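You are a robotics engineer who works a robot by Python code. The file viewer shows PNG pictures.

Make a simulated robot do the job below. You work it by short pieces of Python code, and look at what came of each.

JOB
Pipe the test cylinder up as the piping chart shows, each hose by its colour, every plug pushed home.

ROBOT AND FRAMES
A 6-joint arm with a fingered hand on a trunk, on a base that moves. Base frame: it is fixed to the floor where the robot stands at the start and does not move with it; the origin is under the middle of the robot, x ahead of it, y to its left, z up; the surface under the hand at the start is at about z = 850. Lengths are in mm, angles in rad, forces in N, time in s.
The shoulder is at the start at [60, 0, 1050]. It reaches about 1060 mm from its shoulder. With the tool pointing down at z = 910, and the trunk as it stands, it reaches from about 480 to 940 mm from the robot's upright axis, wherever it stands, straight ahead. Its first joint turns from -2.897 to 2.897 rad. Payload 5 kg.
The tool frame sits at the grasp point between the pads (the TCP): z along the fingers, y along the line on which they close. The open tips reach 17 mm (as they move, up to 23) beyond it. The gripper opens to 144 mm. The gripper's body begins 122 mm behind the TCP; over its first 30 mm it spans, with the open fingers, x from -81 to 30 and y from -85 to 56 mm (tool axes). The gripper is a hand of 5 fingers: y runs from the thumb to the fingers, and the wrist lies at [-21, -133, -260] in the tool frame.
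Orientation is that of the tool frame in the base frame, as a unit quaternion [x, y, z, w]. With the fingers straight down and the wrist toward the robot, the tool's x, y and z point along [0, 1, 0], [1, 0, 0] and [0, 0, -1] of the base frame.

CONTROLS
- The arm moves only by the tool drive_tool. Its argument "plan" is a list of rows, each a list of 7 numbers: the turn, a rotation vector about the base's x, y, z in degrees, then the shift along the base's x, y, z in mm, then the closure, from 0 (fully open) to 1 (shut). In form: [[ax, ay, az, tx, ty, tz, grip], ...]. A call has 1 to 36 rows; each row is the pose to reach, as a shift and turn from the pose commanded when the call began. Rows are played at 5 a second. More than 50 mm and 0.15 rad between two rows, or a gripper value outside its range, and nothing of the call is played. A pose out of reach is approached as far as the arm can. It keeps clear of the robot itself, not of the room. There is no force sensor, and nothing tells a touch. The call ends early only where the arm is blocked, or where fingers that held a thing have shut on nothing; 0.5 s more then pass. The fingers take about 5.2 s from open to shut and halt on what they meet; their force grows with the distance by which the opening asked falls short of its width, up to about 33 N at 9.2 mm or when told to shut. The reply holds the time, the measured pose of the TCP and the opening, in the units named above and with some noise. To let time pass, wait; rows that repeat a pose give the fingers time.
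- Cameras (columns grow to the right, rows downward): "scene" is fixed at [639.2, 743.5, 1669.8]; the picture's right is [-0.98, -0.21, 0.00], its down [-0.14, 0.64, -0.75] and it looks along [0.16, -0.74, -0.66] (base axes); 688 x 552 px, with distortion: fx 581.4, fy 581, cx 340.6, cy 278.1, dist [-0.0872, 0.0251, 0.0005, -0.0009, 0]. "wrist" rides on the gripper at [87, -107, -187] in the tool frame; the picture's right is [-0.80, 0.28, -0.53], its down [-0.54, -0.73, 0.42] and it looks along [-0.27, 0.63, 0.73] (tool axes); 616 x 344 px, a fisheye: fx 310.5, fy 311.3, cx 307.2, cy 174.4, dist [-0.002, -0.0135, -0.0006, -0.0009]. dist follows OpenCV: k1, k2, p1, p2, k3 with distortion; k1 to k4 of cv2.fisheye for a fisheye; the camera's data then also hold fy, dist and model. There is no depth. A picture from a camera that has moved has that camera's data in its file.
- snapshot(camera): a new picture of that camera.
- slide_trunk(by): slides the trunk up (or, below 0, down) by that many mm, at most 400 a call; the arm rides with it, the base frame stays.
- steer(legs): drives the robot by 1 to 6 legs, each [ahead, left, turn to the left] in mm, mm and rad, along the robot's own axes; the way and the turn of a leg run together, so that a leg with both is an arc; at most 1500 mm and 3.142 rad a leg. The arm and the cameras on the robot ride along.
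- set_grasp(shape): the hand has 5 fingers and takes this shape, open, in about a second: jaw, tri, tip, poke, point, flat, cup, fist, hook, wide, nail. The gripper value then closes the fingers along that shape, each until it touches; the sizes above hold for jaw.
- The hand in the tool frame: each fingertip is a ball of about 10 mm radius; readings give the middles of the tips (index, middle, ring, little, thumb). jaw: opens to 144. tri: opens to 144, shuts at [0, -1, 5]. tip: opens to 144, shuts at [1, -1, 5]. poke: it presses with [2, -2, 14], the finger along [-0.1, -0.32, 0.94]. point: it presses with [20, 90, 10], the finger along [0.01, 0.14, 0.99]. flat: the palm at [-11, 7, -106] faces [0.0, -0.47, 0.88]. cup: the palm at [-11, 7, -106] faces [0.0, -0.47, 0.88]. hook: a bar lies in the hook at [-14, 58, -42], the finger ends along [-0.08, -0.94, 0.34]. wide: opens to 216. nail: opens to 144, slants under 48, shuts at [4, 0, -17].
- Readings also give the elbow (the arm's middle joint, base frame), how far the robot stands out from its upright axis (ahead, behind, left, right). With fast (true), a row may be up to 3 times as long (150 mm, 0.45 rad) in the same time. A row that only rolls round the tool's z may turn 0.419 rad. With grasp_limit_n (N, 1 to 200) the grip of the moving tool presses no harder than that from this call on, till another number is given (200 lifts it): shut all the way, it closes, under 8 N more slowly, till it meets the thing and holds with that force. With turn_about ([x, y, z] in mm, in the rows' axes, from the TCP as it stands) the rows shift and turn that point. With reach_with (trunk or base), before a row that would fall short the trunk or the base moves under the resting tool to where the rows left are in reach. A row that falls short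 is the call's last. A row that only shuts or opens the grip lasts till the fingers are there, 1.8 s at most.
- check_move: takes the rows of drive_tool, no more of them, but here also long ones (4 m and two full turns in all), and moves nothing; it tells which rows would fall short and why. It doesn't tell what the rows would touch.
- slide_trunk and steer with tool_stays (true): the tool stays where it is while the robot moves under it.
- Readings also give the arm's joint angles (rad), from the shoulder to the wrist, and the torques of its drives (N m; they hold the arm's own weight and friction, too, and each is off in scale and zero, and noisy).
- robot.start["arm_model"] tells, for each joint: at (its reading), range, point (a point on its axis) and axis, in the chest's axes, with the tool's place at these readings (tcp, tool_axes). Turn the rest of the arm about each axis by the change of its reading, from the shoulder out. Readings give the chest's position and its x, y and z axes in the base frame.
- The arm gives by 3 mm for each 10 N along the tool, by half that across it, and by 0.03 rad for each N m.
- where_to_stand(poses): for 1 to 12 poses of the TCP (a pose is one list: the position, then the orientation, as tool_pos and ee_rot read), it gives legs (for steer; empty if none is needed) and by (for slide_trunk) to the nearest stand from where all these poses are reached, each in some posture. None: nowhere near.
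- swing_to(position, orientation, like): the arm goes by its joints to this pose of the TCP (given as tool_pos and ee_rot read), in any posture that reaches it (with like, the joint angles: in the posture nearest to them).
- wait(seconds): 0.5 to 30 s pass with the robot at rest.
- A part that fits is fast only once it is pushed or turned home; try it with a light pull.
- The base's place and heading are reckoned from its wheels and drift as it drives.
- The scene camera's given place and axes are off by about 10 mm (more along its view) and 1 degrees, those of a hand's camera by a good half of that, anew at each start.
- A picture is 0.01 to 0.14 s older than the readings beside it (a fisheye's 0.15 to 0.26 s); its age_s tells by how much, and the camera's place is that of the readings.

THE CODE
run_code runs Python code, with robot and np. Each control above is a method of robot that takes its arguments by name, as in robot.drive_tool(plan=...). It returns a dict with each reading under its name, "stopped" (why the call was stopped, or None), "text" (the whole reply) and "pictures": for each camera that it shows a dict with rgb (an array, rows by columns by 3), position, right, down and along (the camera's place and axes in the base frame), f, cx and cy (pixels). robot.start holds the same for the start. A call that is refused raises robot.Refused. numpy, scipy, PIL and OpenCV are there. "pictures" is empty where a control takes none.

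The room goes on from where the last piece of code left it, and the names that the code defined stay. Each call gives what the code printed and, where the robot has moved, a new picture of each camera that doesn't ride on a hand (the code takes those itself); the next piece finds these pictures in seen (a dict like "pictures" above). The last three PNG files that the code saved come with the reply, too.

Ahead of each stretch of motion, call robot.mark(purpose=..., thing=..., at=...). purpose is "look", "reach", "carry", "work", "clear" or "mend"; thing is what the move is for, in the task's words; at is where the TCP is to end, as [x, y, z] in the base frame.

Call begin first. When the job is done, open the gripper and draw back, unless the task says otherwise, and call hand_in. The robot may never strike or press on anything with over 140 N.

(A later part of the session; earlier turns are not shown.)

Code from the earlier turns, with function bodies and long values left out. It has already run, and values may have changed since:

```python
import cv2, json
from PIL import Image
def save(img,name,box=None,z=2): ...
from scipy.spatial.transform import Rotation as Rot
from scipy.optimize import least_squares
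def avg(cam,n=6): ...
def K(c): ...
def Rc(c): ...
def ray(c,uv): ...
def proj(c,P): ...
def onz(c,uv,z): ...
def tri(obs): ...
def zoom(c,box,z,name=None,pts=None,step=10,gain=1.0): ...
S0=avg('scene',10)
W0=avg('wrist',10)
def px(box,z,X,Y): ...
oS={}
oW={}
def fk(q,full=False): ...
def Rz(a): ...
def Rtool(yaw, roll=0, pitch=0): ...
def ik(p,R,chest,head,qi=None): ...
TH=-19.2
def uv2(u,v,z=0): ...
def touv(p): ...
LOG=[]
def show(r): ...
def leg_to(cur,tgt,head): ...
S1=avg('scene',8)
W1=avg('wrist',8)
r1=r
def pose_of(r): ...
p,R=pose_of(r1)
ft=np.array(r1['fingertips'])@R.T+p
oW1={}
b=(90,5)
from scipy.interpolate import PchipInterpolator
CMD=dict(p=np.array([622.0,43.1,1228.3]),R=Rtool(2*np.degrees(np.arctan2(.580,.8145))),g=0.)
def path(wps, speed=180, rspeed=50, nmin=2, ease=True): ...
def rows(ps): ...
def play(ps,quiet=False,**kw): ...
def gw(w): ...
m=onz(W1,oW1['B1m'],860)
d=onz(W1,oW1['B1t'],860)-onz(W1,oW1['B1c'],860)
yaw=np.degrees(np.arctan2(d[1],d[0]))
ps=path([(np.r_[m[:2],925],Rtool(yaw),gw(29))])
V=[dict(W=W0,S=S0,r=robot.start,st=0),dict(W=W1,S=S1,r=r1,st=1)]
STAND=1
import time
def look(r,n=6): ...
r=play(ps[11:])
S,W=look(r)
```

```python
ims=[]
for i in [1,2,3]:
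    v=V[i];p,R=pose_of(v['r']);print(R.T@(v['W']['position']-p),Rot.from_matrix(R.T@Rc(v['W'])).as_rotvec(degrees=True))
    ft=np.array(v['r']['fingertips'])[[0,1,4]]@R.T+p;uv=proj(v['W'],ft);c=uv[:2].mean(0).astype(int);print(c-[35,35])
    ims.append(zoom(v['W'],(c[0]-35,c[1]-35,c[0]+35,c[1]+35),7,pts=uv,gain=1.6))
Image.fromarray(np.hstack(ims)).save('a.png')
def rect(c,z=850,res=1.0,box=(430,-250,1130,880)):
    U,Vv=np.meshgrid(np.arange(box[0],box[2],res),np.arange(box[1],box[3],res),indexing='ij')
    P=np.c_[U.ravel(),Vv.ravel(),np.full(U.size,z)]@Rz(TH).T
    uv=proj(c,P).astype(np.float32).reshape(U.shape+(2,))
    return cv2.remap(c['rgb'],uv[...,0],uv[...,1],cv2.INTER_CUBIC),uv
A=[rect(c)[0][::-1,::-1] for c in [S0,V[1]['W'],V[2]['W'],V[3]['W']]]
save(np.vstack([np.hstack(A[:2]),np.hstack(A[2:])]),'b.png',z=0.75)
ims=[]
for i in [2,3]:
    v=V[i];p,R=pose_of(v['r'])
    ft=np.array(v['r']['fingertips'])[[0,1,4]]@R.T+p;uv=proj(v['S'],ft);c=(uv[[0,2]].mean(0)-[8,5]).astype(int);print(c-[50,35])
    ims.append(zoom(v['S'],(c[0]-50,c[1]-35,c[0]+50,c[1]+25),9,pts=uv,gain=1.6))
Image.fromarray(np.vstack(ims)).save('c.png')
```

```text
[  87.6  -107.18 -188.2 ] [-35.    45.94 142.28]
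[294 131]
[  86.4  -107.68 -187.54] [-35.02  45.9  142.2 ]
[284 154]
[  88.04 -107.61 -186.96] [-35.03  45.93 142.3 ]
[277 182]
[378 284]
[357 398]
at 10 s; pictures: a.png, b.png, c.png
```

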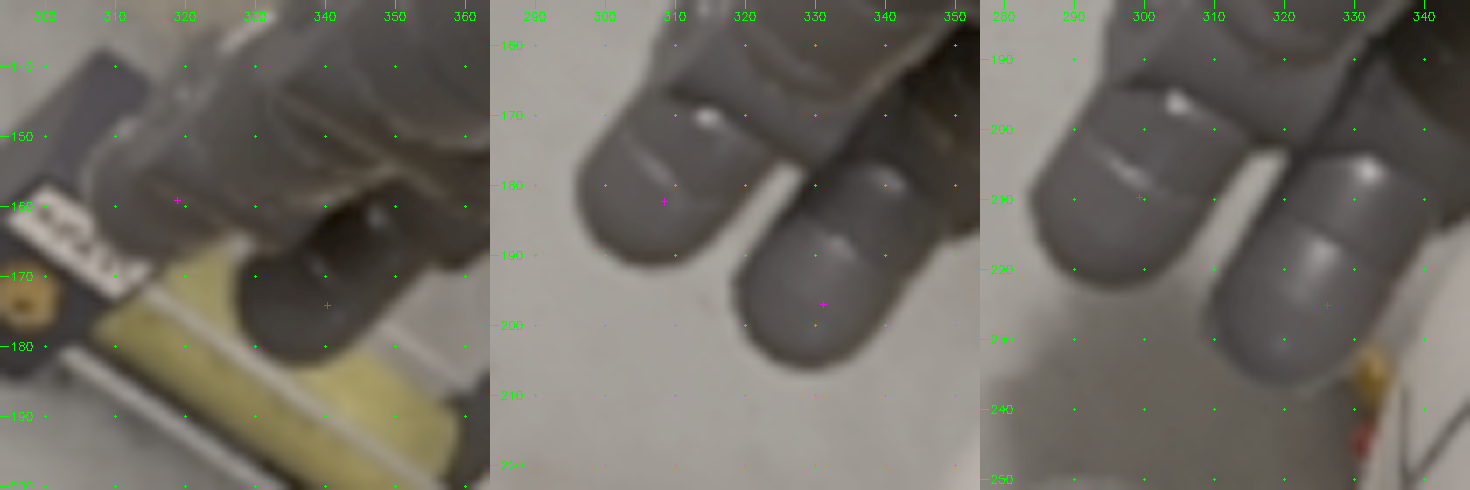

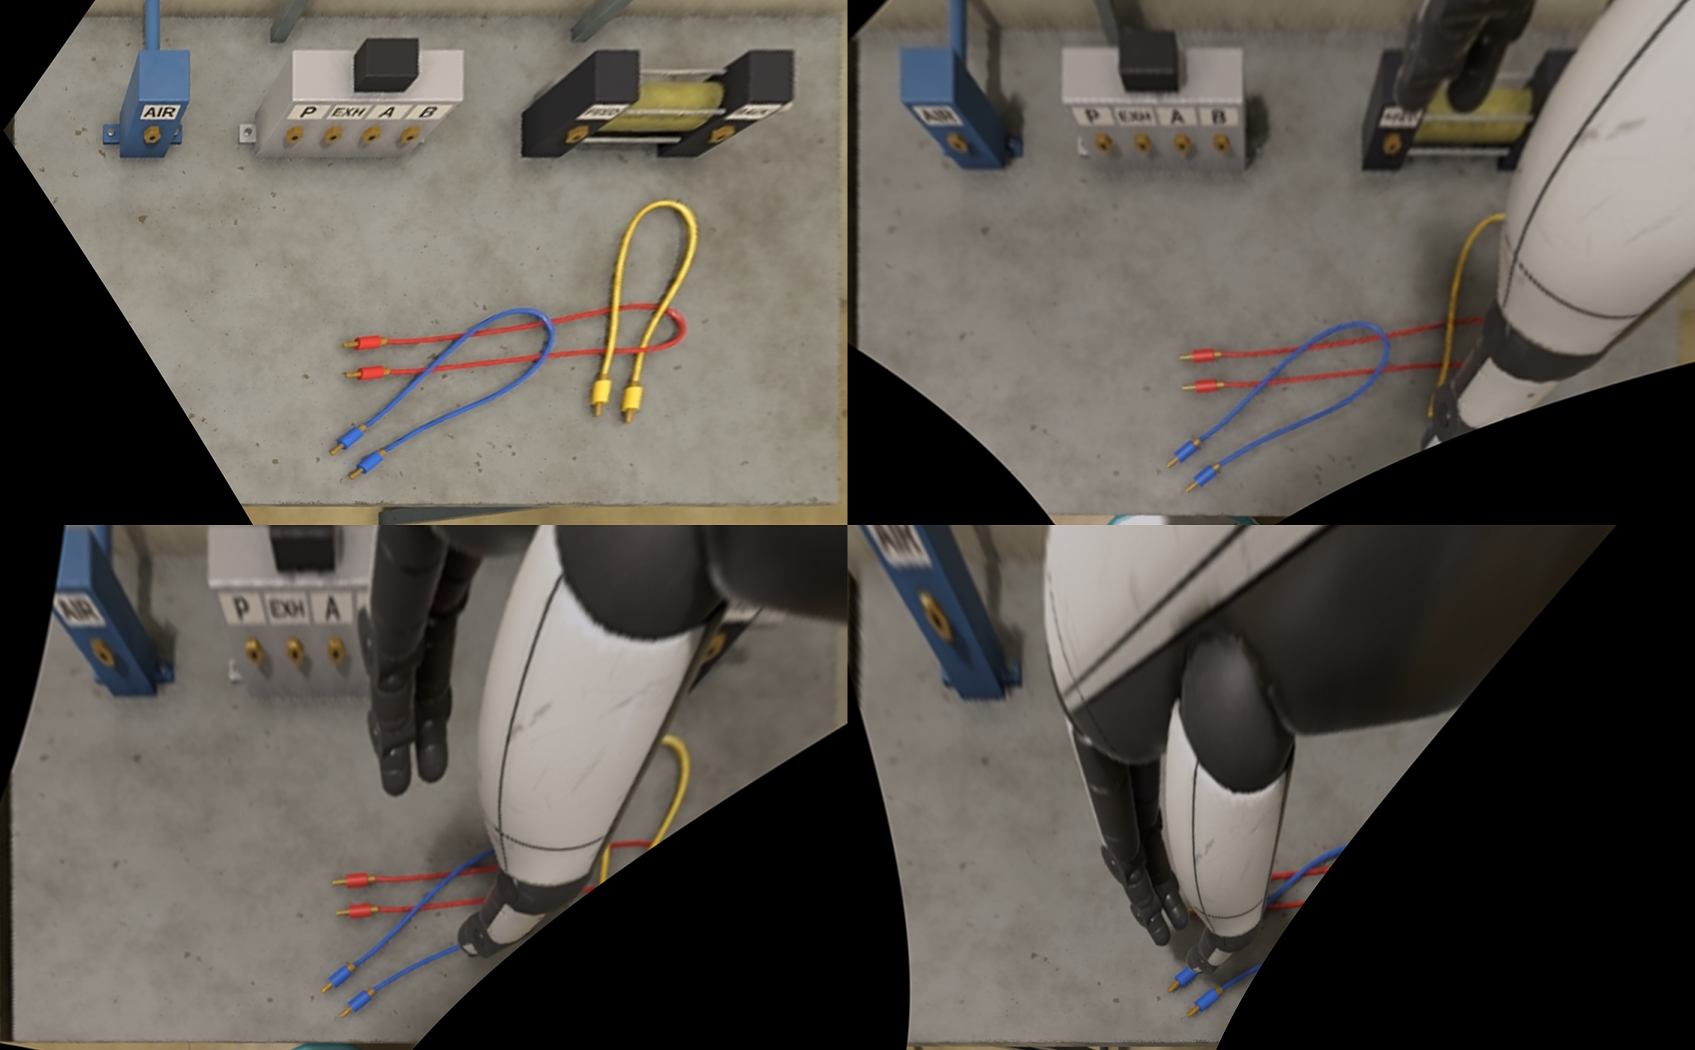

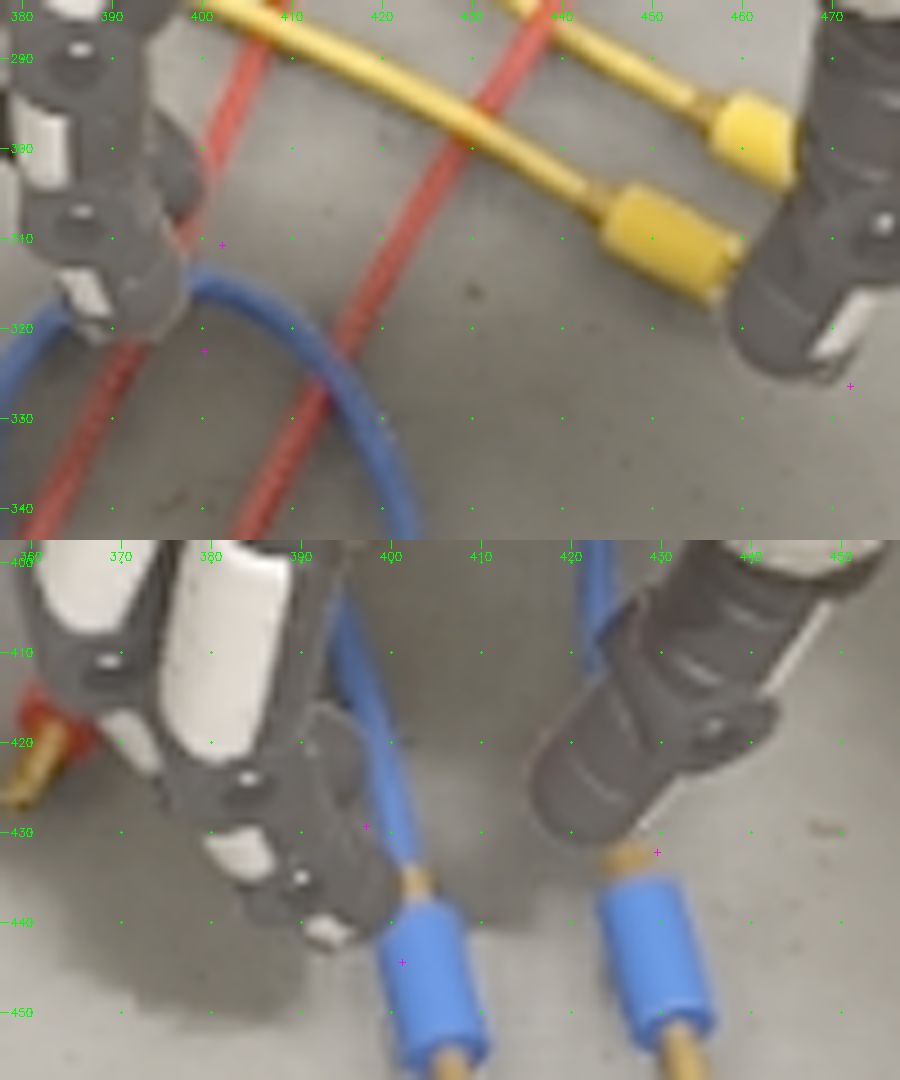

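```python
from scipy import ndimage as ndi, sparse
MT=np.array([87.2,-107.1,-187.4]);MR=Rot.from_rotvec([-35.02,45.92,142.26],degrees=True).as_matrix()
def orth(M): u,_,vt=np.linalg.svd(M);return u@vt
def rawpose(v):
    p,R=pose_of(v['r']);R=orth(R+orth(Rc(v['W']))@MR.T);p2=v['W']['position']-R@MT
    return 0.85*p+0.15*p2,R
def rv(x): return cv2.Rodrigues(np.radians(np.array(x,float)))[0]
CAL=dict(he=np.zeros(6),sc=np.zeros(6),z=np.array([850.,0,0]),st={0:np.zeros(6)},dv={})
STC={0:np.zeros(3),1:np.array([321.5,458.3,0])}
def toolpose(i,C=None):
    C=C or CAL;v=V[i]
    if 'raw' not in v: v['raw']=rawpose(v)
    p,R=v['raw'];d=C['dv'].get(i,np.zeros(6));p=p+d[:3];R=rv(d[3:])@R
    if v['st']!=1:
        s=C['st'].get(v['st'],np.zeros(6));Q=rv(s[3:]);c=STC[v['st']];p=Q@(p-c)+c+s[:3];R=Q@R
    return p,R
def mk(c,p,R): c=dict(c);c.update(position=p,right=R[:,0],down=R[:,1],along=R[:,2]);return c
def wc(i,C=None):
    C=C or CAL;p,R=toolpose(i,C);return mk(V[i]['W'],p+R@(MT+C['he'][:3]),R@MR@rv(C['he'][3:]))
def wtool(i): return mk(V[i]['W'],MT+CAL['he'][:3],MR@rv(CAL['he'][3:]))
SR=orth(Rc(S0))
def sc(i=0,C=None):
    C=C or CAL;return mk(V[i]['S'],S0['position']+C['sc'][:3],SR@rv(C['sc'][3:]))
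def tz(xy,C=None):
    C=C or CAL;xy=np.atleast_2d(xy);return C['z'][0]+(xy[:,0]-750)*C['z'][1]/1000+(xy[:,1]-150)*C['z'][2]/1000
def ontab(c,uv,h=0):
    P=onz(c,uv,CAL['z'][0]+h);return onz(c,uv,tz(P)[0]+h)
def hp(im,s1=1.3,s2=6):
    g=np.log(im.astype(np.float32)[...,1:].mean(-1)+5);return cv2.GaussianBlur(g,(0,0),s1)-cv2.GaussianBlur(g,(0,0),s2)
def patch(c,P,h):
    X,Y=np.meshgrid(np.arange(-h,h+1)+P[0],np.arange(-h,h+1)+P[1]);xy=np.c_[X.ravel(),Y.ravel()]
    uv=proj(c,np.c_[xy,tz(xy)]).astype(np.float32).reshape(X.shape+(2,));H,Wd=c['rgb'].shape[:2]
    if uv.min()<1 or uv[...,0].max()>Wd-2 or uv[...,1].max()>H-2: return None
    return cv2.remap(c['rgb'],uv[...,0],uv[...,1],cv2.INTER_CUBIC)
im,uvm=rect(S0);h=hp(im)
sat=im.max(-1).astype(int)-im.min(-1);bad=(sat>45)|(cv2.blur(im.max(-1),(11,11))<95)
bad=ndi.binary_dilation(ndi.binary_opening(bad,iterations=1),iterations=20);bad[:45]=1;bad[470:]=1;bad[:,:40]=1
pk=(h==ndi.minimum_filter(h,19))&(h<-0.03)&~bad
SPK=[uvm[a,b].astype(float) for a,b in np.argwhere(pk)];print(len(SPK))
HM=np.zeros((344,616),np.uint8);cv2.fillPoly(HM,[np.array([(400,84),(340,116),(295,165),(280,210),(268,255),(256,300),(245,344),(616,344),(616,170),(430,84)])],1)
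MATCH={}
def match(i,sr=6,thr=0.7,off=(0,0)):
    cS=sc(0);c=wc(i);out=[]
    for j,uv in enumerate(SPK):
        P=ontab(cS,uv);Q=P+np.r_[off,0];a=patch(cS,P,14);b=patch(c,Q,14+sr)
        if a is None or b is None: continue
        u=proj(c,Q)[0]
        if HM[int(u[1]),int(u[0])]: continue
        dd=Q-c['position'];res=np.linalg.norm(dd)**2/abs(dd[2])/310
        if res>3.6: continue
        M=cv2.matchTemplate(hp(b),hp(a)[3:-3,3:-3],cv2.TM_CCOEFF_NORMED)[3:-3,3:-3];y,x=np.unravel_index(M.argmax(),M.shape)
        if M.max()<thr or min(x,y)==0 or max(x,y)==2*sr: continue
        f=lambda l,m,r:0.5*(l-r)/(l-2*m+r)
        d=np.array([x-sr+f(*M[y,x-1:x+2]),y-sr+f(*M[y-1:y+2,x]),0])
        out.append((j,proj(c,Q+d)[0],d[:2],M.max()))
    if len(out)>3:
        D=np.array([o[2] for o in out]);md=np.median(D,0);out=[o for o in out if np.linalg.norm(o[2]-md)<max(2.5,sr/2)]
        D=np.array([o[2] for o in out]);print(i,len(out),md,D.std(0))
    MATCH[i]=out
for i in range(4): match(i,12,0.72,(-13,14))
```

```text
219
0 86 [-8.06  2.55] [2.31 2.42]
1 138 [-0.45 -1.44] [0.66 1.42]
2 104 [-1.65 -0.2 ] [0.62 0.7 ]
3 44 [-2.04 -0.24] [1.3  0.54]
at 10 s; pictures: none, as the robot has not moved
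```

```python
def bore(c,uv,rad=2.6):
    # sub-pixel centre of the dark bore: elliptical gaussian dip in the red channel
    g=c['rgb'][...,0].astype(float);u=np.array(uv,float)
    for it in range(3):
        X,Y=np.meshgrid(np.arange(int(u[0])-9,int(u[0])+11),np.arange(max(int(u[1])-9,0),min(int(u[1])+11,g.shape[0])))
        w=np.clip(rad+.5-np.hypot(X-u[0],Y-u[1]),0,1);k=w>0;X,Y,w=X[k],Y[k],w[k];I=g[Y,X]
        def f(p):
            dx=X-p[0];dy=Y-p[1];return w*(p[2]-p[3]*np.exp(-((p[4]*dx+p[6]*dy)**2+(p[5]*dy)**2))-I)
        s=least_squares(f,[u[0],u[1],I.max(),I.max()-I.min(),1.7/rad,1.7/rad,0]);u=s.x[:2]
    return u
PORTS=['AIR','P','EXH','A','B','FEED','BACK'];PO={k:{} for k in PORTS}
for k in PORTS:
    PO[k]['S']=bore(S0,oS[k],2.2);print(k,'S',PO[k]['S']-oS[k])
    for i,o in [(0,oW),(1,oW1)]:
        if k in o: PO[k][i]=bore(V[i]['W'],o[k],2.0);print(k,i,PO[k][i]-o[k])
for k,i,u in [('FEED',1,(297,174)),('AIR',2,(236.3,19.5)),('P',2,(291,78)),('EXH',2,(307.5,96)),('A',2,(324,115)),('AIR',3,(378.5,38.5))]:
    PO[k][i]=bore(V[i]['W'],u,2.2);print(k,i,PO[k][i]-u)
FT=[('S',1,0,(395.7,180.0)),('S',1,4,(507.0,209.3)),('S',2,0,(392.3,315.0)),('S',2,4,(465.6,318.8)),('S',3,4,(421.8,424.8)),('S',0,4,(617.5,109.2)),('S',0,0,(526.5,102.8)),
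 ('W',1,1,(337.2,173.2)),('W',2,0,(306.8,180.4)),('W',2,1,(329.0,195.7)),('W',3,0,(295.8,210.8)),('W',3,1,(320.8,224.8))]
PP={k:tri([((S0 if i=='S' else V[i]['W']),u) for i,u in PO[k].items()])[0] for k in PORTS}
def BA(verbose=True):
    vs=sorted(set(MATCH)|{i for k in PO for i in PO[k] if i!='S'});sts=sorted({V[i]['st'] for i in vs}-{1})
    js=sorted({o[0] for i in MATCH for o in MATCH[i]});ix={j:n for n,j in enumerate(js)};ks=list(PO)
    cS=sc(0);X0=np.array([ontab(cS,SPK[j])[:2] for j in js]);US=np.array([SPK[j] for j in js])
    x0=np.r_[CAL['he'],CAL['sc'],CAL['z'],np.concatenate([CAL['st'].get(s,np.zeros(6)) for s in sts]),np.concatenate([CAL['dv'].get(i,np.zeros(6)) for i in vs]),np.concatenate([PP[k] for k in ks])];ng=len(x0);x0=np.r_[x0,X0.ravel()]
    MI={i:(np.array([ix[o[0]] for o in MATCH[i]],int),np.array([o[1] for o in MATCH[i]])) for i in MATCH if len(MATCH[i])}
    def un(x):
        C=dict(he=x[:6],sc=x[6:12],z=x[12:15],st={},dv={});n=15
        for s in sts: C['st'][s]=x[n:n+6];n+=6
        for i in vs: C['dv'][i]=x[n:n+6];n+=6
        Q={k:x[n+3*a:n+3*a+3] for a,k in enumerate(ks)};return C,Q,x[ng:].reshape(-1,2)
    def res(x,parts=False):
        C,Q,X=un(x);X=np.c_[X,tz(X,C)];cam={i:wc(i,C) for i in vs};cam['S']=sc(0,C)
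        a=[(proj(cam['S'],X)-US).ravel()/0.2]+[(proj(cam[i],X[I])-U).ravel()/0.3 for i,(I,U) in MI.items()]
        b=[(proj(cam[i],Q[k])[0]-u)/0.2 for k in ks for i,u in PO[k].items()]
        f=[]
        for t,i,n,u in FT:
            p,R=toolpose(i,C);f.append((proj(cam['S' if t=='S' else i],p+R@np.array(V[i]['r']['fingertips'][n]))[0]-u)/0.8)
        pr=[C['he']/[4,4,4,.5,.5,.5],C['sc']/[10,10,10,1,1,1],C['z'][1:]/1.0]+[C['st'][s]/[8,8,.5,.04,.04,.6] for s in sts]+[C['dv'][i]/[.3,.3,.3,.05,.05,.05] for i in vs]
        if parts: return a,b,f
        return np.concatenate(a+b+f+pr)
    own=np.repeat(np.concatenate([np.arange(len(js))]+[I for I,U in MI.values()]),2)
    def jac(x):
        r0=res(x);J=np.zeros((len(r0),len(x)))
        for n in range(ng): y=x.copy();y[n]+=1e-4;J[:,n]=(res(y)-r0)/1e-4
        for a in range(2):
            y=x.copy();y[ng+a::2]+=1e-4;J[np.arange(len(own)),ng+2*own+a]=((res(y)-r0)/1e-4)[:len(own)]
        return J
    x=x0
    for it in range(9):
        r=res(x);w=1/np.sqrt(1+(r/(2 if it>1 else 30))**2);J=jac(x)*w[:,None];H=J.T@J;x=x-np.linalg.solve(H+1e-6*np.eye(len(x)),J.T@(r*w))
    C,Q,X=un(x);CAL.update(C);PP.update(Q);sd=un(np.sqrt(np.diag(np.linalg.inv(H))));a,b,f=res(x,True)
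    print('he',C['he'],sd[0]['he']);print('z',C['z'],sd[0]['z'],'st',C['st'])
    print('rms px',np.array([np.sqrt(np.mean(e**2))*.3 for e in a[1:]]),'bore',np.sqrt(np.mean(np.array(b)**2))*.2,np.abs(b).max()*.2)
    if verbose: print('sc',C['sc']);print('ft',(np.array(f)*.8).round(1).tolist());print('dv',np.array(list(C['dv'].values())))
    for k in ks: print(k,Q[k],touv(Q[k]),sd[1][k])
BA()
for i in range(4): match(i,4,0.7)
BA()
```

```text
AIR S [0.04 0.08]
AIR 1 [-1.71  1.85]
P S [0.05 0.07]
P 1 [-0.42  0.68]
EXH S [0.04 0.02]
Traceback (most recent call last):
  File "code13", line 16, in <module>
    if k in o: PO[k][i]=bore(V[i]['W'],o[k],2.0);print(k,i,PO[k][i]-o[k])
                        ~~~~^^^^^^^^^^^^^^^^^^^^
  File "code13", line 10, in bore
    s=least_squares(f,[u[0],u[1],I.max(),I.max()-I.min(),1.7/rad,1.7/rad,0]);u=s.x[:2]
                                 ~~~~~^^
ValueError: zero-size array to reduction operation maximum which has no identity
at 10 s; pictures: none, as the robot has not moved
```

```python
def rays(c,box,ss=4):
    x0,y0,x1,y1=box;X,Y=np.meshgrid(x0-.5+(np.arange((x1-x0)*ss)+.5)/ss,y0-.5+(np.arange((y1-y0)*ss)+.5)/ss)
    rs=np.random.RandomState(0);p=np.stack([X,Y],-1)+(rs.rand(*X.shape,2)-.5)/ss*0.8;p=p.reshape(-1,1,2)
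    q=cv2.fisheye.undistortPoints(p,K(c),np.array(c['dist']).reshape(4,1)) if c['model']=='fisheye' else cv2.undistortPoints(p,K(c),np.array(c['dist']))
    d=np.c_[q[:,0],np.ones(len(q))]@Rc(c).T;return d/np.linalg.norm(d,axis=1)[:,None],X.shape
def down(B,shape,ss,sig):
    out=[]
    for b in B:
        a=cv2.GaussianBlur(b.reshape(shape).astype(np.float32),(0,0),max(sig,.1)*ss);out.append(a.reshape(shape[0]//ss,ss,shape[1]//ss,ss).mean((1,3)).ravel())
    return np.array(out).T.astype(float)
def gn(f,x,st,n=8):
    x=np.array(x,float);st=np.array(st,float);lam=1e-3;r=f(x)
    for it in range(n):
        J=np.array([(f(x+s*e)-f(x-s*e))/2 for s,e in zip(st,np.eye(len(x)))]).T;H=J.T@J
        for t in range(5):
            d=-np.linalg.solve(H+lam*np.diag(np.diag(H))+1e-9*np.eye(len(x)),J.T@r);r2=f(x+d*st)
            if r2@r2<r@r: x=x+d*st;r=r2;lam/=3;break
            lam*=8
        else: break
        if np.abs(d).max()<.03: break
    return x,r
def hexhit(o,d,Rr,L,rb):
    # port frame: x into the block, face at x=0, vertex up
    N=[(-1,0,0),(1,0,0)]+[(0,np.cos(a),np.sin(a)) for a in np.radians(np.arange(6)*60)];N=np.array(N,float);D=np.array([0,L]+[Rr*np.cos(np.pi/6)]*6)
    dn=d@N.T;t=(D-N@o)/np.where(np.abs(dn)<1e-9,1e-9,dn);te=np.where(dn<0,t,-1e9);tx=np.where(dn>0,t,1e9).min(1);fc=te.argmax(1);te=te.max(1);hit=te<tx
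    P=o+d*te[:,None];r=np.hypot(P[:,1],P[:,2]);lab=np.where(hit,fc,-1);lab[(lab==0)&(r<rb)]=1
    return lab,np.where(hit,te,1e9)
HEX=[11.,8.,3.5];SIG=dict(radial=.6,fisheye=.8)
def fitport(c,P,shape=False,vis=None):
    P=np.array(P,float);u=proj(c,P+uv2(3,0))[0];dist=np.linalg.norm(P-c['position']);s=dist/c['f'];h=int(15/s+3);ss=5
    box=(max(int(u[0])-h,0),max(int(u[1])-h,0),int(u[0])+h+2,min(int(u[1])+h+2,c['rgb'].shape[0]));d,shp=rays(c,box,ss);d=d@Rz(TH)
    I=c['rgb'][box[1]:box[3],box[0]:box[2]].astype(float);Y=I.reshape(-1,3);a=(P-c['position'])/dist;e1=np.cross(a,[0,0,1]);e1/=np.linalg.norm(e1);e2=np.cross(a,e1)
    lab,_=hexhit(touv(c['position']-P),d,*HEX);w=np.clip(down([lab>=0],shp,ss,1.8)[:,0]*6,0,1)
    gy,gx=np.mgrid[-1:1:I.shape[0]*1j,-1:1:I.shape[1]*1j]
    def f(x,img=False):
        o=touv(c['position']-P-e1*x[0]-e2*x[1]);g=list(x[2:5]) if shape else HEX
        lab,_=hexhit(o,d,*g);B=down([lab==l for l in [-1,0,1,2,3,4,5]],shp,ss,x[5] if shape else SIG[c['model']]);B=np.c_[B,B[:,0]*gx.ravel(),B[:,0]*gy.ravel()]
        Bw=B*w[:,None];Rg=np.zeros((4,B.shape[1]))
        for n in range(4): Rg[n,1]=-.25;Rg[n,3+n]=.25
        Rb=np.zeros((1,B.shape[1]));Rb[0,2]=1.
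        co=np.linalg.lstsq(np.r_[Bw,Rg,Rb],np.r_[Y*w[:,None],np.zeros((4,3)),[[25,18,12]]],rcond=None)[0]
        if img: return np.clip(B@co,0,255).reshape(I.shape)
        return ((B@co-Y)*w[:,None]).ravel()
    x,r=gn(f,[0,0]+(HEX+[SIG[c['model']]] if shape else []),[.25*s]*2+([.3,.3,.2,.05] if shape else []))
    if vis is not None: vis.append(cv2.resize(np.vstack([I,f(x,True)]).astype(np.uint8),(200,400),interpolation=cv2.INTER_CUBIC))
    return proj(c,P+e1*x[0]+e2*x[1])[0],x,r.std()
vis=[]
for k in PORTS:
    u,x,e=fitport(S0,onz(S0,oS[k],897),True,vis);print(k,u-oS[k],x,e)
vis2=[]
for k,i,u0 in [('P',1,oW1['P']),('FEED',1,(297,174)),('AIR',2,(236.3,19.5)),('P',2,(291,78)),('EXH',2,(307.5,96)),('A',2,(324,115)),('AIR',3,(378.5,38.5))]:
    u,x,e=fitport(V[i]['W'],onz(V[i]['W'],u0,895),True,vis2);print(k,i,u-u0,x,e)
Image.fromarray(np.vstack([np.hstack(vis),np.hstack(vis2)])).save('a.png')
```

```text
AIR [-0.01 -0.01] [-0.   -0.03  9.62  8.35  3.36  0.66] 6.607282197315191
P [0.05 0.07] [0.03 0.15 9.49 8.92 3.27 0.51] 4.0894422877804235
EXH [-0.01  0.02] [-0.05  0.04  9.51  8.67  3.38  0.56] 3.9927161516101064
A [0.08 0.11] [0.07 0.24 9.59 8.94 3.33 0.58] 4.058152203322607
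B [0.05 0.08] [0.04 0.18 9.77 8.47 3.42 0.51] 4.6699846351694445
FEED [ 0.1  -0.36] [ 0.2  -0.7   9.24  8.51  3.74  0.46] 8.24878076530256
BACK [-0.23 -0.28] [-0.58 -0.57  8.35  8.75  4.01  0.34] 10.464613058254487
P 1 [-0.46  0.41] [-0.69  1.15  9.13  9.72  4.24  0.88] 3.3112043415413366
FEED 1 [-0.38  0.27] [-0.11  1.08  9.84  8.31  4.32  0.88] 3.365316455735174
AIR 2 [-0.24 -0.21] [-0.63 -0.22  9.72  8.68  3.94  0.91] 3.3418532466868336
P 2 [-0.32 -0.11] [-0.61  0.19  7.47 10.65  4.93  1.06] 5.115613721223556
EXH 2 [-0.63  0.09] [-0.76  0.93  8.26 11.    4.39  0.98] 4.968982414281567
A 2 [-0.72 -0.37] [-1.47  0.49  9.09 10.43  3.42  0.96] 3.5273817282165463
AIR 3 [-0.07 -0.05] [-0.14  0.02  9.84  9.56  3.86  0.81] 4.989260283361719
at 10 s; pictures: a.png
```

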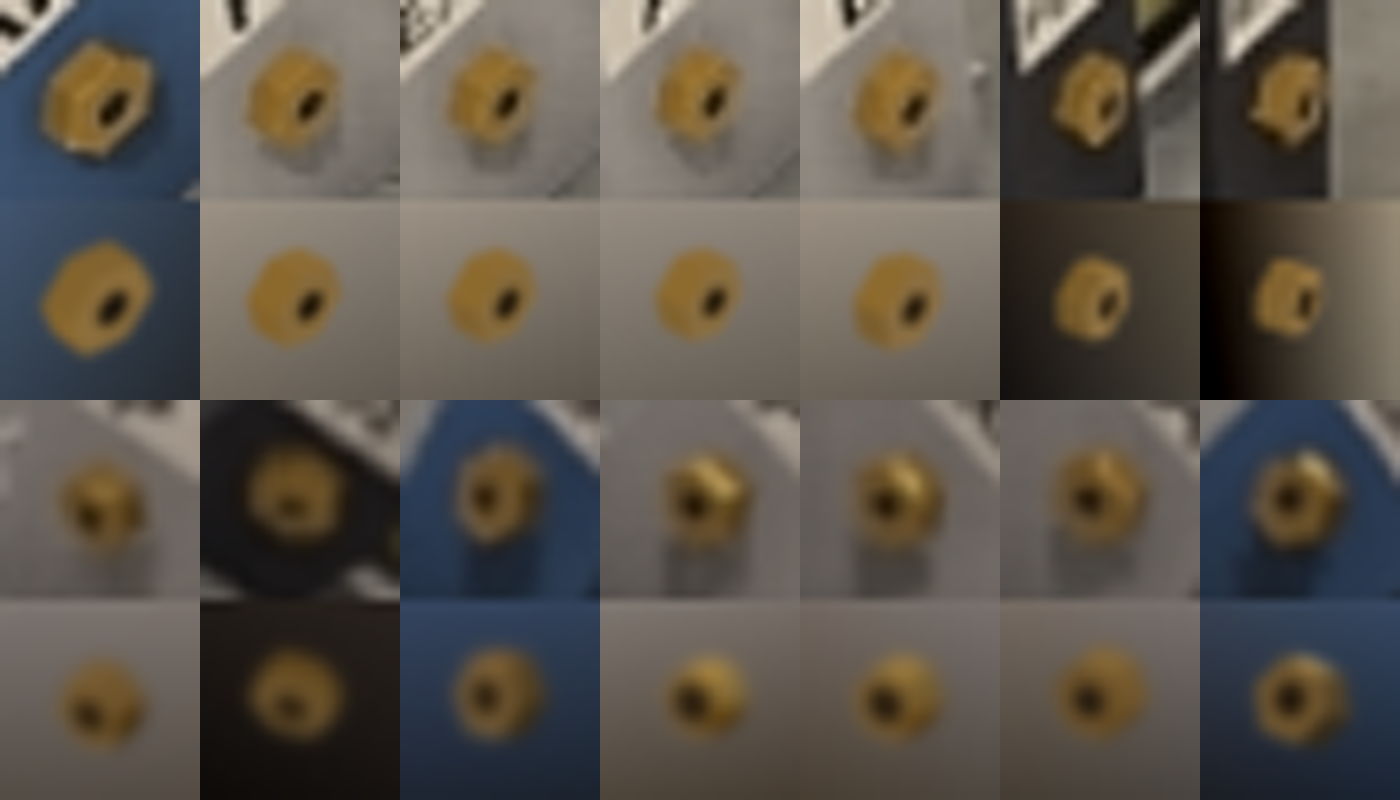

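```python
HEX=[9.7,8.7,3.6];SIG=dict(radial=.55,fisheye=.85)
PO={k:{} for k in PORTS}
for k in PORTS:
    PO[k]['S']=fitport(S0,onz(S0,oS[k],897))[0] if k not in('FEED','BACK') else oS[k]+[0,-.15]
    for i,o in [(0,oW),(1,oW1)]:
        if k in o and (k,i)!=('EXH',0): PO[k][i]=fitport(V[i]['W'],onz(V[i]['W'],o[k],895))[0]
for k,i,u in [('FEED',1,(297,174)),('AIR',2,(236.3,19.5)),('P',2,(291,78)),('EXH',2,(307.5,96)),('A',2,(324,115)),('AIR',3,(378.5,38.5))]:
    PO[k][i]=fitport(V[i]['W'],onz(V[i]['W'],u,895))[0]
FT=[('S',1,0,(395.7,180.0)),('S',1,4,(507.0,209.3)),('S',2,0,(392.3,315.0)),('S',2,4,(465.6,318.8)),('S',3,4,(421.8,424.8)),('S',0,4,(617.5,109.2)),('S',0,0,(526.5,102.8)),
 ('W',1,1,(337.2,173.2)),('W',2,0,(306.8,180.4)),('W',2,1,(329.0,195.7)),('W',3,0,(295.8,210.8)),('W',3,1,(320.8,224.8))]
PP={k:tri([((S0 if i=='S' else V[i]['W']),u) for i,u in PO[k].items()])[0] for k in PORTS}
def BA(verbose=True):
    vs=sorted(set(MATCH)|{i for k in PO for i in PO[k] if i!='S'});sts=sorted({V[i]['st'] for i in vs}-{1})
    js=sorted({o[0] for i in MATCH for o in MATCH[i]});ix={j:n for n,j in enumerate(js)};ks=list(PO)
    cS=sc(0);X0=np.array([ontab(cS,SPK[j])[:2] for j in js]);US=np.array([SPK[j] for j in js])
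    x0=np.r_[CAL['he'],CAL['sc'],CAL['z'],np.concatenate([CAL['st'].get(s,np.zeros(6)) for s in sts]),np.concatenate([CAL['dv'].get(i,np.zeros(6)) for i in vs]),np.concatenate([PP[k] for k in ks])];ng=len(x0);x0=np.r_[x0,X0.ravel()]
    MI={i:(np.array([ix[o[0]] for o in MATCH[i]],int),np.array([o[1] for o in MATCH[i]])) for i in MATCH if len(MATCH[i])}
    def un(x):
        C=dict(he=x[:6],sc=x[6:12],z=x[12:15],st={},dv={});n=15
        for s in sts: C['st'][s]=x[n:n+6];n+=6
        for i in vs: C['dv'][i]=x[n:n+6];n+=6
        Q={k:x[n+3*a:n+3*a+3] for a,k in enumerate(ks)};return C,Q,x[ng:].reshape(-1,2)
    def res(x,parts=False):
        C,Q,X=un(x);X=np.c_[X,tz(X,C)];cam={i:wc(i,C) for i in vs};cam['S']=sc(0,C)
        a=[(proj(cam['S'],X)-US).ravel()/0.2]+[(proj(cam[i],X[I])-U).ravel()/0.3 for i,(I,U) in MI.items()]
        b=[(proj(cam[i],Q[k])[0]-u)/0.2 for k in ks for i,u in PO[k].items()]
        f=[]
        for t,i,n,u in FT:
            p,R=toolpose(i,C);f.append((proj(cam['S' if t=='S' else i],p+R@np.array(V[i]['r']['fingertips'][n]))[0]-u)/0.8)
        pr=[C['he']/[4,4,4,.5,.5,.5],C['sc']/[10,10,10,1,1,1],C['z'][1:]/1.0]+[C['st'][s]/[8,8,.5,.04,.04,.6] for s in sts]+[C['dv'][i]/[.3,.3,.3,.05,.05,.05] for i in vs]
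        if parts: return a,b,f
        return np.concatenate(a+b+f+pr)
    own=np.repeat(np.concatenate([np.arange(len(js))]+[I for I,U in MI.values()]),2)
    def jac(x):
        r0=res(x);J=np.zeros((len(r0),len(x)))
        for n in range(ng): y=x.copy();y[n]+=1e-4;J[:,n]=(res(y)-r0)/1e-4
        for a in range(2):
            y=x.copy();y[ng+a::2]+=1e-4;J[np.arange(len(own)),ng+2*own+a]=((res(y)-r0)/1e-4)[:len(own)]
        return J
    x=x0
    for it in range(9):
        r=res(x);w=1/np.sqrt(1+(r/(2 if it>1 else 30))**2);J=jac(x)*w[:,None];H=J.T@J;x=x-np.linalg.solve(H+1e-6*np.eye(len(x)),J.T@(r*w))
    C,Q,X=un(x);CAL.update(C);PP.update(Q);sd=un(np.sqrt(np.diag(np.linalg.inv(H))));a,b,f=res(x,True)
    print('he',C['he'],sd[0]['he']);print('z',C['z'],sd[0]['z'],'st',C['st'])
    print('rms px',np.array([np.sqrt(np.mean(e**2))*.3 for e in a[1:]]),'bore',np.sqrt(np.mean(np.array(b)**2))*.2,np.abs(b).max()*.2)
    if verbose: print('sc',C['sc']);print('ft',(np.array(f)*.8).round(1).tolist());print('dv',np.array(list(C['dv'].values())))
    for k in ks: print(k,Q[k],touv(Q[k]),sd[1][k])
BA(False)
for i in range(4): match(i,4,0.7)
BA()
```

```text
he [-1.29  1.05 -2.09 -0.3   0.02  0.47] [0.57 0.62 0.63 0.13 0.08 0.12]
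z [850.96   0.39  -1.34] [0.88 0.93 0.91] st {0: array([ 1.44, -9.04,  0.11,  0.01, -0.04,  0.93])}
rms px [0.1  0.1  0.11 0.13] bore 0.049263483724579615 0.16170399081656228
AIR [1073.28  362.03  900.59] [894.52 694.86 900.59] [1.32 1.36 0.98]
P [1012.92  195.25  901.01] [892.37 517.51 901.01] [1.08 1.2  1.  ]
EXH [996.77 150.16 901.24] [891.95 469.61 901.24] [1.05 1.17 1.01]
A [980.46 105.29 901.47] [891.3  421.87 901.47] [1.   1.14 0.97]
B [964.26  60.33 901.49] [890.79 374.08 901.49] [1.   1.13 1.01]
FEED [ 894.76 -135.25  900.71] [889.47 166.53 900.71] [1.17 1.13 1.04]
BACK [ 833.37 -303.64  901.78] [886.87 -12.68 901.78] [1.52 1.25 1.12]
0 90 [0.02 0.  ] [0.32 0.38]
1 145 [0.02 0.02] [0.33 0.31]
2 107 [-0.01 -0.03] [0.32 0.25]
3 45 [ 0.01 -0.04] [0.28 0.24]
he [-1.3   1.19 -2.07 -0.32  0.01  0.48] [0.57 0.62 0.63 0.12 0.08 0.12]
z [851.09   0.37  -1.46] [0.87 0.92 0.92] st {0: array([ 1.39, -8.85,  0.09,  0.01, -0.04,  0.93])}
rms px [0.09 0.11 0.1  0.1 ] bore 0.049201786077157875 0.1611939753525462
sc [-6.85  9.98 -0.74 -0.12  0.43  0.29]
ft [[-0.2, 0.4], [0.6, -0.4], [-0.2, 0.1], [-2.5, -0.3], [0.5, -0.9], [0.5, 0.4], [0.2, 0.3], [0.4, -0.5], [-0.6, 2.3], [-0.0, 1.3], [-0.7, -1.3], [1.4, -0.1]]
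dv [[ 0.   -0.01  0.03  0.02 -0.06  0.01]
 [-0.1  -0.11 -0.05 -0.02  0.07  0.29]
 [ 0.46  0.05 -0.08  0.04  0.05 -0.04]
 [-0.22  0.06  0.1   0.   -0.28 -0.01]]
AIR [1073.06  361.88  900.66] [894.36 694.64 900.66] [1.3  1.36 0.97]
P [1012.71  195.16  901.07] [892.19 517.35 901.07] [1.07 1.2  0.99]
EXH [996.55 150.09 901.3 ] [891.76 469.48 901.3 ] [1.04 1.17 1.  ]
A [980.23 105.24 901.53] [891.1  421.76 901.53] [0.99 1.13 0.97]
B [964.03  60.3  901.56] [890.58 373.99 901.56] [0.99 1.13 1.  ]
FEED [ 894.51 -135.18  900.78] [889.21 166.51 900.78] [1.16 1.12 1.04]
BACK [ 833.09 -303.5   901.87] [886.56 -12.64 901.87] [1.51 1.24 1.12]
at 10 s; pictures: none, as the robot has not moved
```

```python
DVS=np.array([.5,.5,.5,.2,.2,.2])
def BA(verbose=True):
    vs=sorted(set(MATCH)|{i for k in PO for i in PO[k] if i!='S'});sts=sorted({V[i]['st'] for i in vs}-{1})
    js=sorted({o[0] for i in MATCH for o in MATCH[i]});ix={j:n for n,j in enumerate(js)};ks=list(PO)
    cS=sc(0);X0=np.array([ontab(cS,SPK[j])[:2] for j in js]);US=np.array([SPK[j] for j in js])
    x0=np.r_[CAL['he'],CAL['sc'],CAL['z'],np.concatenate([CAL['st'].get(s,np.zeros(6)) for s in sts]),np.concatenate([CAL['dv'].get(i,np.zeros(6)) for i in vs]),np.concatenate([PP[k] for k in ks])];ng=len(x0);x0=np.r_[x0,X0.ravel()]
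    MI={i:(np.array([ix[o[0]] for o in MATCH[i]],int),np.array([o[1] for o in MATCH[i]])) for i in MATCH if len(MATCH[i])}
    def un(x):
        C=dict(he=x[:6],sc=x[6:12],z=x[12:15],st={},dv={});n=15
        for s in sts: C['st'][s]=x[n:n+6];n+=6
        for i in vs: C['dv'][i]=x[n:n+6];n+=6
        Q={k:x[n+3*a:n+3*a+3] for a,k in enumerate(ks)};return C,Q,x[ng:].reshape(-1,2)
    def res(x,parts=False):
        C,Q,X=un(x);X=np.c_[X,tz(X,C)];cam={i:wc(i,C) for i in vs};cam['S']=sc(0,C)
        a=[(proj(cam['S'],X)-US).ravel()/0.12]+[(proj(cam[i],X[I])-U).ravel()/0.2 for i,(I,U) in MI.items()]
        b=[(proj(cam[i],Q[k])[0]-u)/0.15 for k in ks for i,u in PO[k].items()]
        f=[]
        for t,i,n,u in FT:
            p,R=toolpose(i,C);f.append((proj(cam['S' if t=='S' else i],p+R@np.array(V[i]['r']['fingertips'][n]))[0]-u)/0.8)
        pr=[C['he']/[4,4,4,.5,.5,.5],C['sc']/[10,10,10,1,1,1],C['z'][1:]/1.0]+[C['st'][s]/[8,8,.5,.04,.04,.6] for s in sts]+[C['dv'][i]/DVS for i in vs]
        if parts: return a,b,f
        return np.concatenate(a+b+f+pr)
    own=np.repeat(np.concatenate([np.arange(len(js))]+[I for I,U in MI.values()]),2)
    def jac(x):
        r0=res(x);J=np.zeros((len(r0),len(x)))
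        for n in range(ng): y=x.copy();y[n]+=1e-4;J[:,n]=(res(y)-r0)/1e-4
        for a in range(2):
            y=x.copy();y[ng+a::2]+=1e-4;J[np.arange(len(own)),ng+2*own+a]=((res(y)-r0)/1e-4)[:len(own)]
        return J
    x=x0
    for it in range(8):
        r=res(x);w=1/np.sqrt(1+(r/(2.5 if it>1 else 30))**2);J=jac(x)*w[:,None];H=J.T@J;x=x-np.linalg.solve(H+1e-6*np.eye(len(x)),J.T@(r*w))
    C,Q,X=un(x);CAL.update(C);PP.update(Q);sd=un(np.sqrt(np.diag(np.linalg.inv(H))));a,b,f=res(x,True)
    print('he',C['he'],sd[0]['he']);print('z',C['z'],sd[0]['z'],'st',C['st'])
    print('rms px',np.array([np.sqrt(np.mean(e**2))*.2 for e in a[1:]]),'bore',round(np.sqrt(np.mean(np.array(b)**2))*.15,2),round(np.abs(b).max()*.15,2))
    if verbose: print('sc',C['sc']);print('ft',(np.array(f)*.8).round(1).tolist());print('dv',np.array(list(C['dv'].values())))
    else: print('dv last',vs[-1],C['dv'][vs[-1]])
    for k in ks: print(k,Q[k],touv(Q[k]),sd[1][k])
FT=[f for f in FT if f[:3]!=('S',2,4)]
BA()
zoom(V[3]['W'],(205,195,345,335),7,'a.png',gain=1.2);
```

```text
he [-1.41  1.03 -2.19 -0.31 -0.01  0.48] [0.72 0.71 0.71 0.16 0.13 0.16]
z [851.09  -0.03  -1.13] [0.95 0.94 0.91] st {0: array([ 0.14, -6.86, -0.14,  0.01,  0.  ,  0.7 ])}
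rms px [0.09 0.11 0.09 0.1 ] bore 0.04 0.11
sc [-4.9   9.97 -0.63 -0.15  0.58  0.35]
ft [[-0.5, 0.3], [0.3, -0.6], [-0.4, -0.1], [0.5, -0.8], [0.5, 0.7], [0.3, 0.5], [0.4, -0.6], [-0.6, 2.2], [-0.0, 1.2], [-0.7, -1.4], [1.4, -0.2]]
dv [[ 0.   -0.02 -0.14  0.07 -0.13  0.09]
 [-0.09 -0.24 -0.    0.02  0.17  0.14]
 [ 0.54 -0.14 -0.07  0.13  0.15 -0.18]
 [-0.39  0.41  0.22 -0.02 -0.26 -0.18]]
AIR [1072.98  361.07  900.57] [894.55 693.85 900.57] [1.43 1.57 1.  ]
P [1012.29  194.49  900.77] [892.02 516.58 900.77] [1.13 1.35 1.  ]
EXH [996.03 149.47 900.99] [891.47 468.72 900.99] [1.09 1.31 1.  ]
A [979.55 104.74 901.35] [890.62 421.05 901.35] [1.05 1.27 0.97]
B [963.23  59.88 901.5 ] [889.96 373.32 901.5 ] [1.05 1.25 0.99]
FEED [ 893.28 -135.44  900.6 ] [888.13 165.86 900.6 ] [1.28 1.23 1.02]
BACK [ 831.42 -303.66  901.61] [885.04 -13.35 901.61] [1.7  1.36 1.09]
at 10 s; pictures: a.png
```

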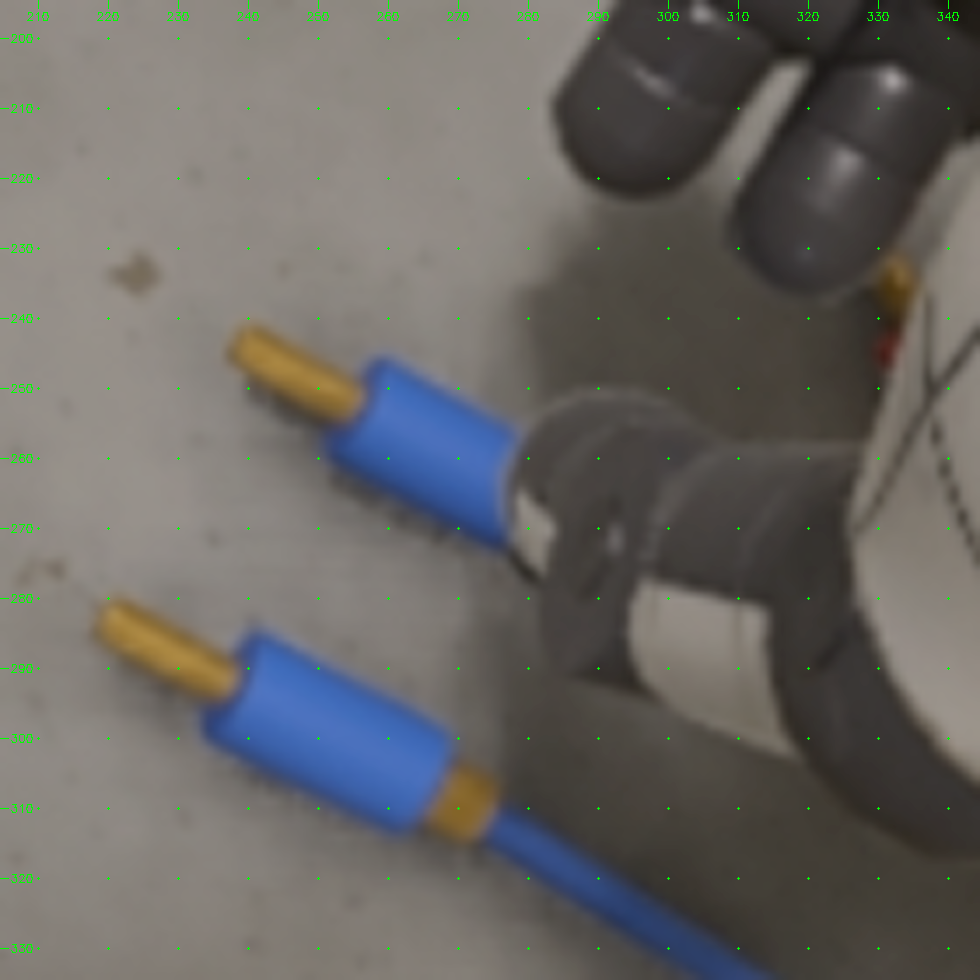

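```python
PG=np.array([3.1,17.,8.2,28.,4.5,7.]) # pin r,l ; body r,l ; collar r,l
def dirv(yaw,pit): a,b=np.radians([yaw,pit]);return np.array([np.cos(a)*np.cos(b),np.sin(a)*np.cos(b),np.sin(b)])
def plughit(o,d,P,a,G):
    o=o-P;oa=o@a;da=d@a;op=o-oa*a;dp=d-da[:,None]*a;A=(dp*dp).sum(1);Bq=dp@op;e=np.cross(a,op);e/=np.linalg.norm(e);de=d@e
    best=np.full(len(d),1e9);lab=np.full(len(d),-1);sn=np.zeros(len(d))
    for n,(r,s0,s1) in enumerate([(G[0],0,G[1]),(G[2],-G[3],0),(G[4],-G[3]-G[5],-G[3]),(3.,-G[3]-G[5]-12,-G[3]-G[5])]):
        disc=Bq*Bq-A*(op@op-r*r);q=np.sqrt(np.maximum(disc,0));t0=(-Bq-q)/A;t1=(-Bq+q)/A
        u0=(s0-oa)/da;u1=(s1-oa)/da;ul=np.minimum(u0,u1);uh=np.maximum(u0,u1);te=np.maximum(t0,ul);ok=(disc>0)&(te<np.minimum(t1,uh))&(te<best)
        best[ok]=te[ok];lab[ok]=2*n+(ul>t0)[ok];sn[ok]=(te*de/r)[ok]
    return lab,sn,best
def fitplug(cams,P,yaw,pit=0,shape=False,prior=None,back=None,name=None,masks=None,front=None):
    D=[];a=dirv(yaw,pit);P=np.array(P,float);ss=3
    for n,c in enumerate(cams):
        bk=(back[n] if back else 36);fr=(front[n] if front else 23);s=np.linalg.norm(P-c['position'])/c['f'];U=proj(c,[P+a*19,P-a*bk]);h=12/s+3
        box=tuple(int(x) for x in np.r_[np.maximum(U.min(0)-h,0),np.minimum(U.max(0)+h+1,c['rgb'].shape[1::-1])]);d,shp=rays(c,box,ss)
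        I=c['rgb'][box[1]:box[3],box[0]:box[2]].astype(float);G=PG+[2.5+s,0,2.5+s,0,2+s,0];G[1]=fr;G[3]=min(bk,G[3]+3)+2;G[5]=max(bk+2-G[3],0.01);G[1]-=2
        lab,_,_=plughit(c['position'],d,P+2*a,a,G);w=down([(lab>=0)&(lab<6)],shp,ss,.5)[:,0]
        if masks and masks[n] is not None: w=w*(masks[n][box[1]:box[3],box[0]:box[2]].ravel()==0)
        gy,gx=np.mgrid[-1:1:I.shape[0]*1j,-1:1:I.shape[1]*1j];D.append((c,d,shp,I,w,gx.ravel(),gy.ravel()))
    CM=np.eye(3)-0.6/3
    def f(x,img=False):
        out=[];a=dirv(x[3],x[4]);G=x[5:] if shape else PG
        for c,d,shp,I,w,gx,gy in D:
            lab,sn,_=plughit(c['position'],d,x[:3],a,G);cs=np.sqrt(np.clip(1-sn*sn,0,1));L=[lab==-1,lab==3,lab>=6]
            for m in [(lab==0)|(lab==1),lab==2,(lab==4)|(lab==5)]: L+=[m,m*sn,m*sn*sn]
            B=down(L,shp,ss,SIG[c['model']]);B=np.c_[B,B[:,0]*gx,B[:,0]*gy];Y=I.reshape(-1,3)
            Rg=np.zeros((4,B.shape[1]));Rg[0,5]=Rg[1,8]=Rg[2,11]=1.;Rg[3,1]=.5;Rg[3,6]=-.4
            co=np.linalg.lstsq(np.r_[B*w[:,None],Rg],np.r_[Y*w[:,None],np.zeros((4,3))],rcond=None)[0]
            if img: out.append(cv2.resize(np.vstack([I,np.clip(B@co*(.5+.5*w[:,None]),0,255).reshape(I.shape),np.clip(128+2*(B@co-Y)*w[:,None],0,255).reshape(I.shape)]).astype(np.uint8),(int(280*I.shape[1]/I.shape[0]),840),interpolation=cv2.INTER_CUBIC))
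            else: out.append((((B@co-Y)@CM)*w[:,None]).ravel()/15)
        if img: return out
        if prior: out.append(np.array(prior(x)))
        return np.concatenate(out)
    x,r=gn(f,np.r_[P,yaw,pit,PG if shape else []],[.25,.25,.25,.6,.6]+([.15,.3,.15,.3,.2,.3] if shape else []),10)
    if name: Image.fromarray(np.hstack(f(x,True))).save(name)
    return x
PL={}
for k in ['B2','B1']:
    cS=sc(0);t=ontab(cS,oS[k+'t'],8);c_=ontab(cS,oS[k+'c'],8);d=t-c_;d/=np.linalg.norm(d);x=np.r_[t-17*d,np.degrees(np.arctan2(d[1],d[0])),0]
    for it in range(2):
        x=fitplug([sc(0),wc(1),wc(2),wc(3)],x[:3],x[3],x[4],shape=(k=='B2'),name=k+'.png',back=[36,36,36,36 if k=='B2' else 12]);print(k,x)
        if k=='B2': PG=x[5:].copy()
    PL[k]=x[:5]
print(toolpose(3))
```

```text
B2 [593.54 229.24 858.38 109.17  -0.73   3.52  17.18   7.91  27.73   5.54   8.69]
B2 [593.54 229.24 858.38 109.17  -0.73   3.52  17.18   7.91  27.73   5.54   8.69]
B1 [632.41 242.5  858.42 109.59  -0.77]
B1 [632.41 242.5  858.42 109.61  -0.75]
(array([637.29, 231.3 , 925.05]), array([[-0.35,  0.94,  0.  ],
       [ 0.94,  0.35, -0.  ],
       [-0.  ,  0.  , -1.  ]]))
at 10 s; pictures: B2.png, B1.png
```

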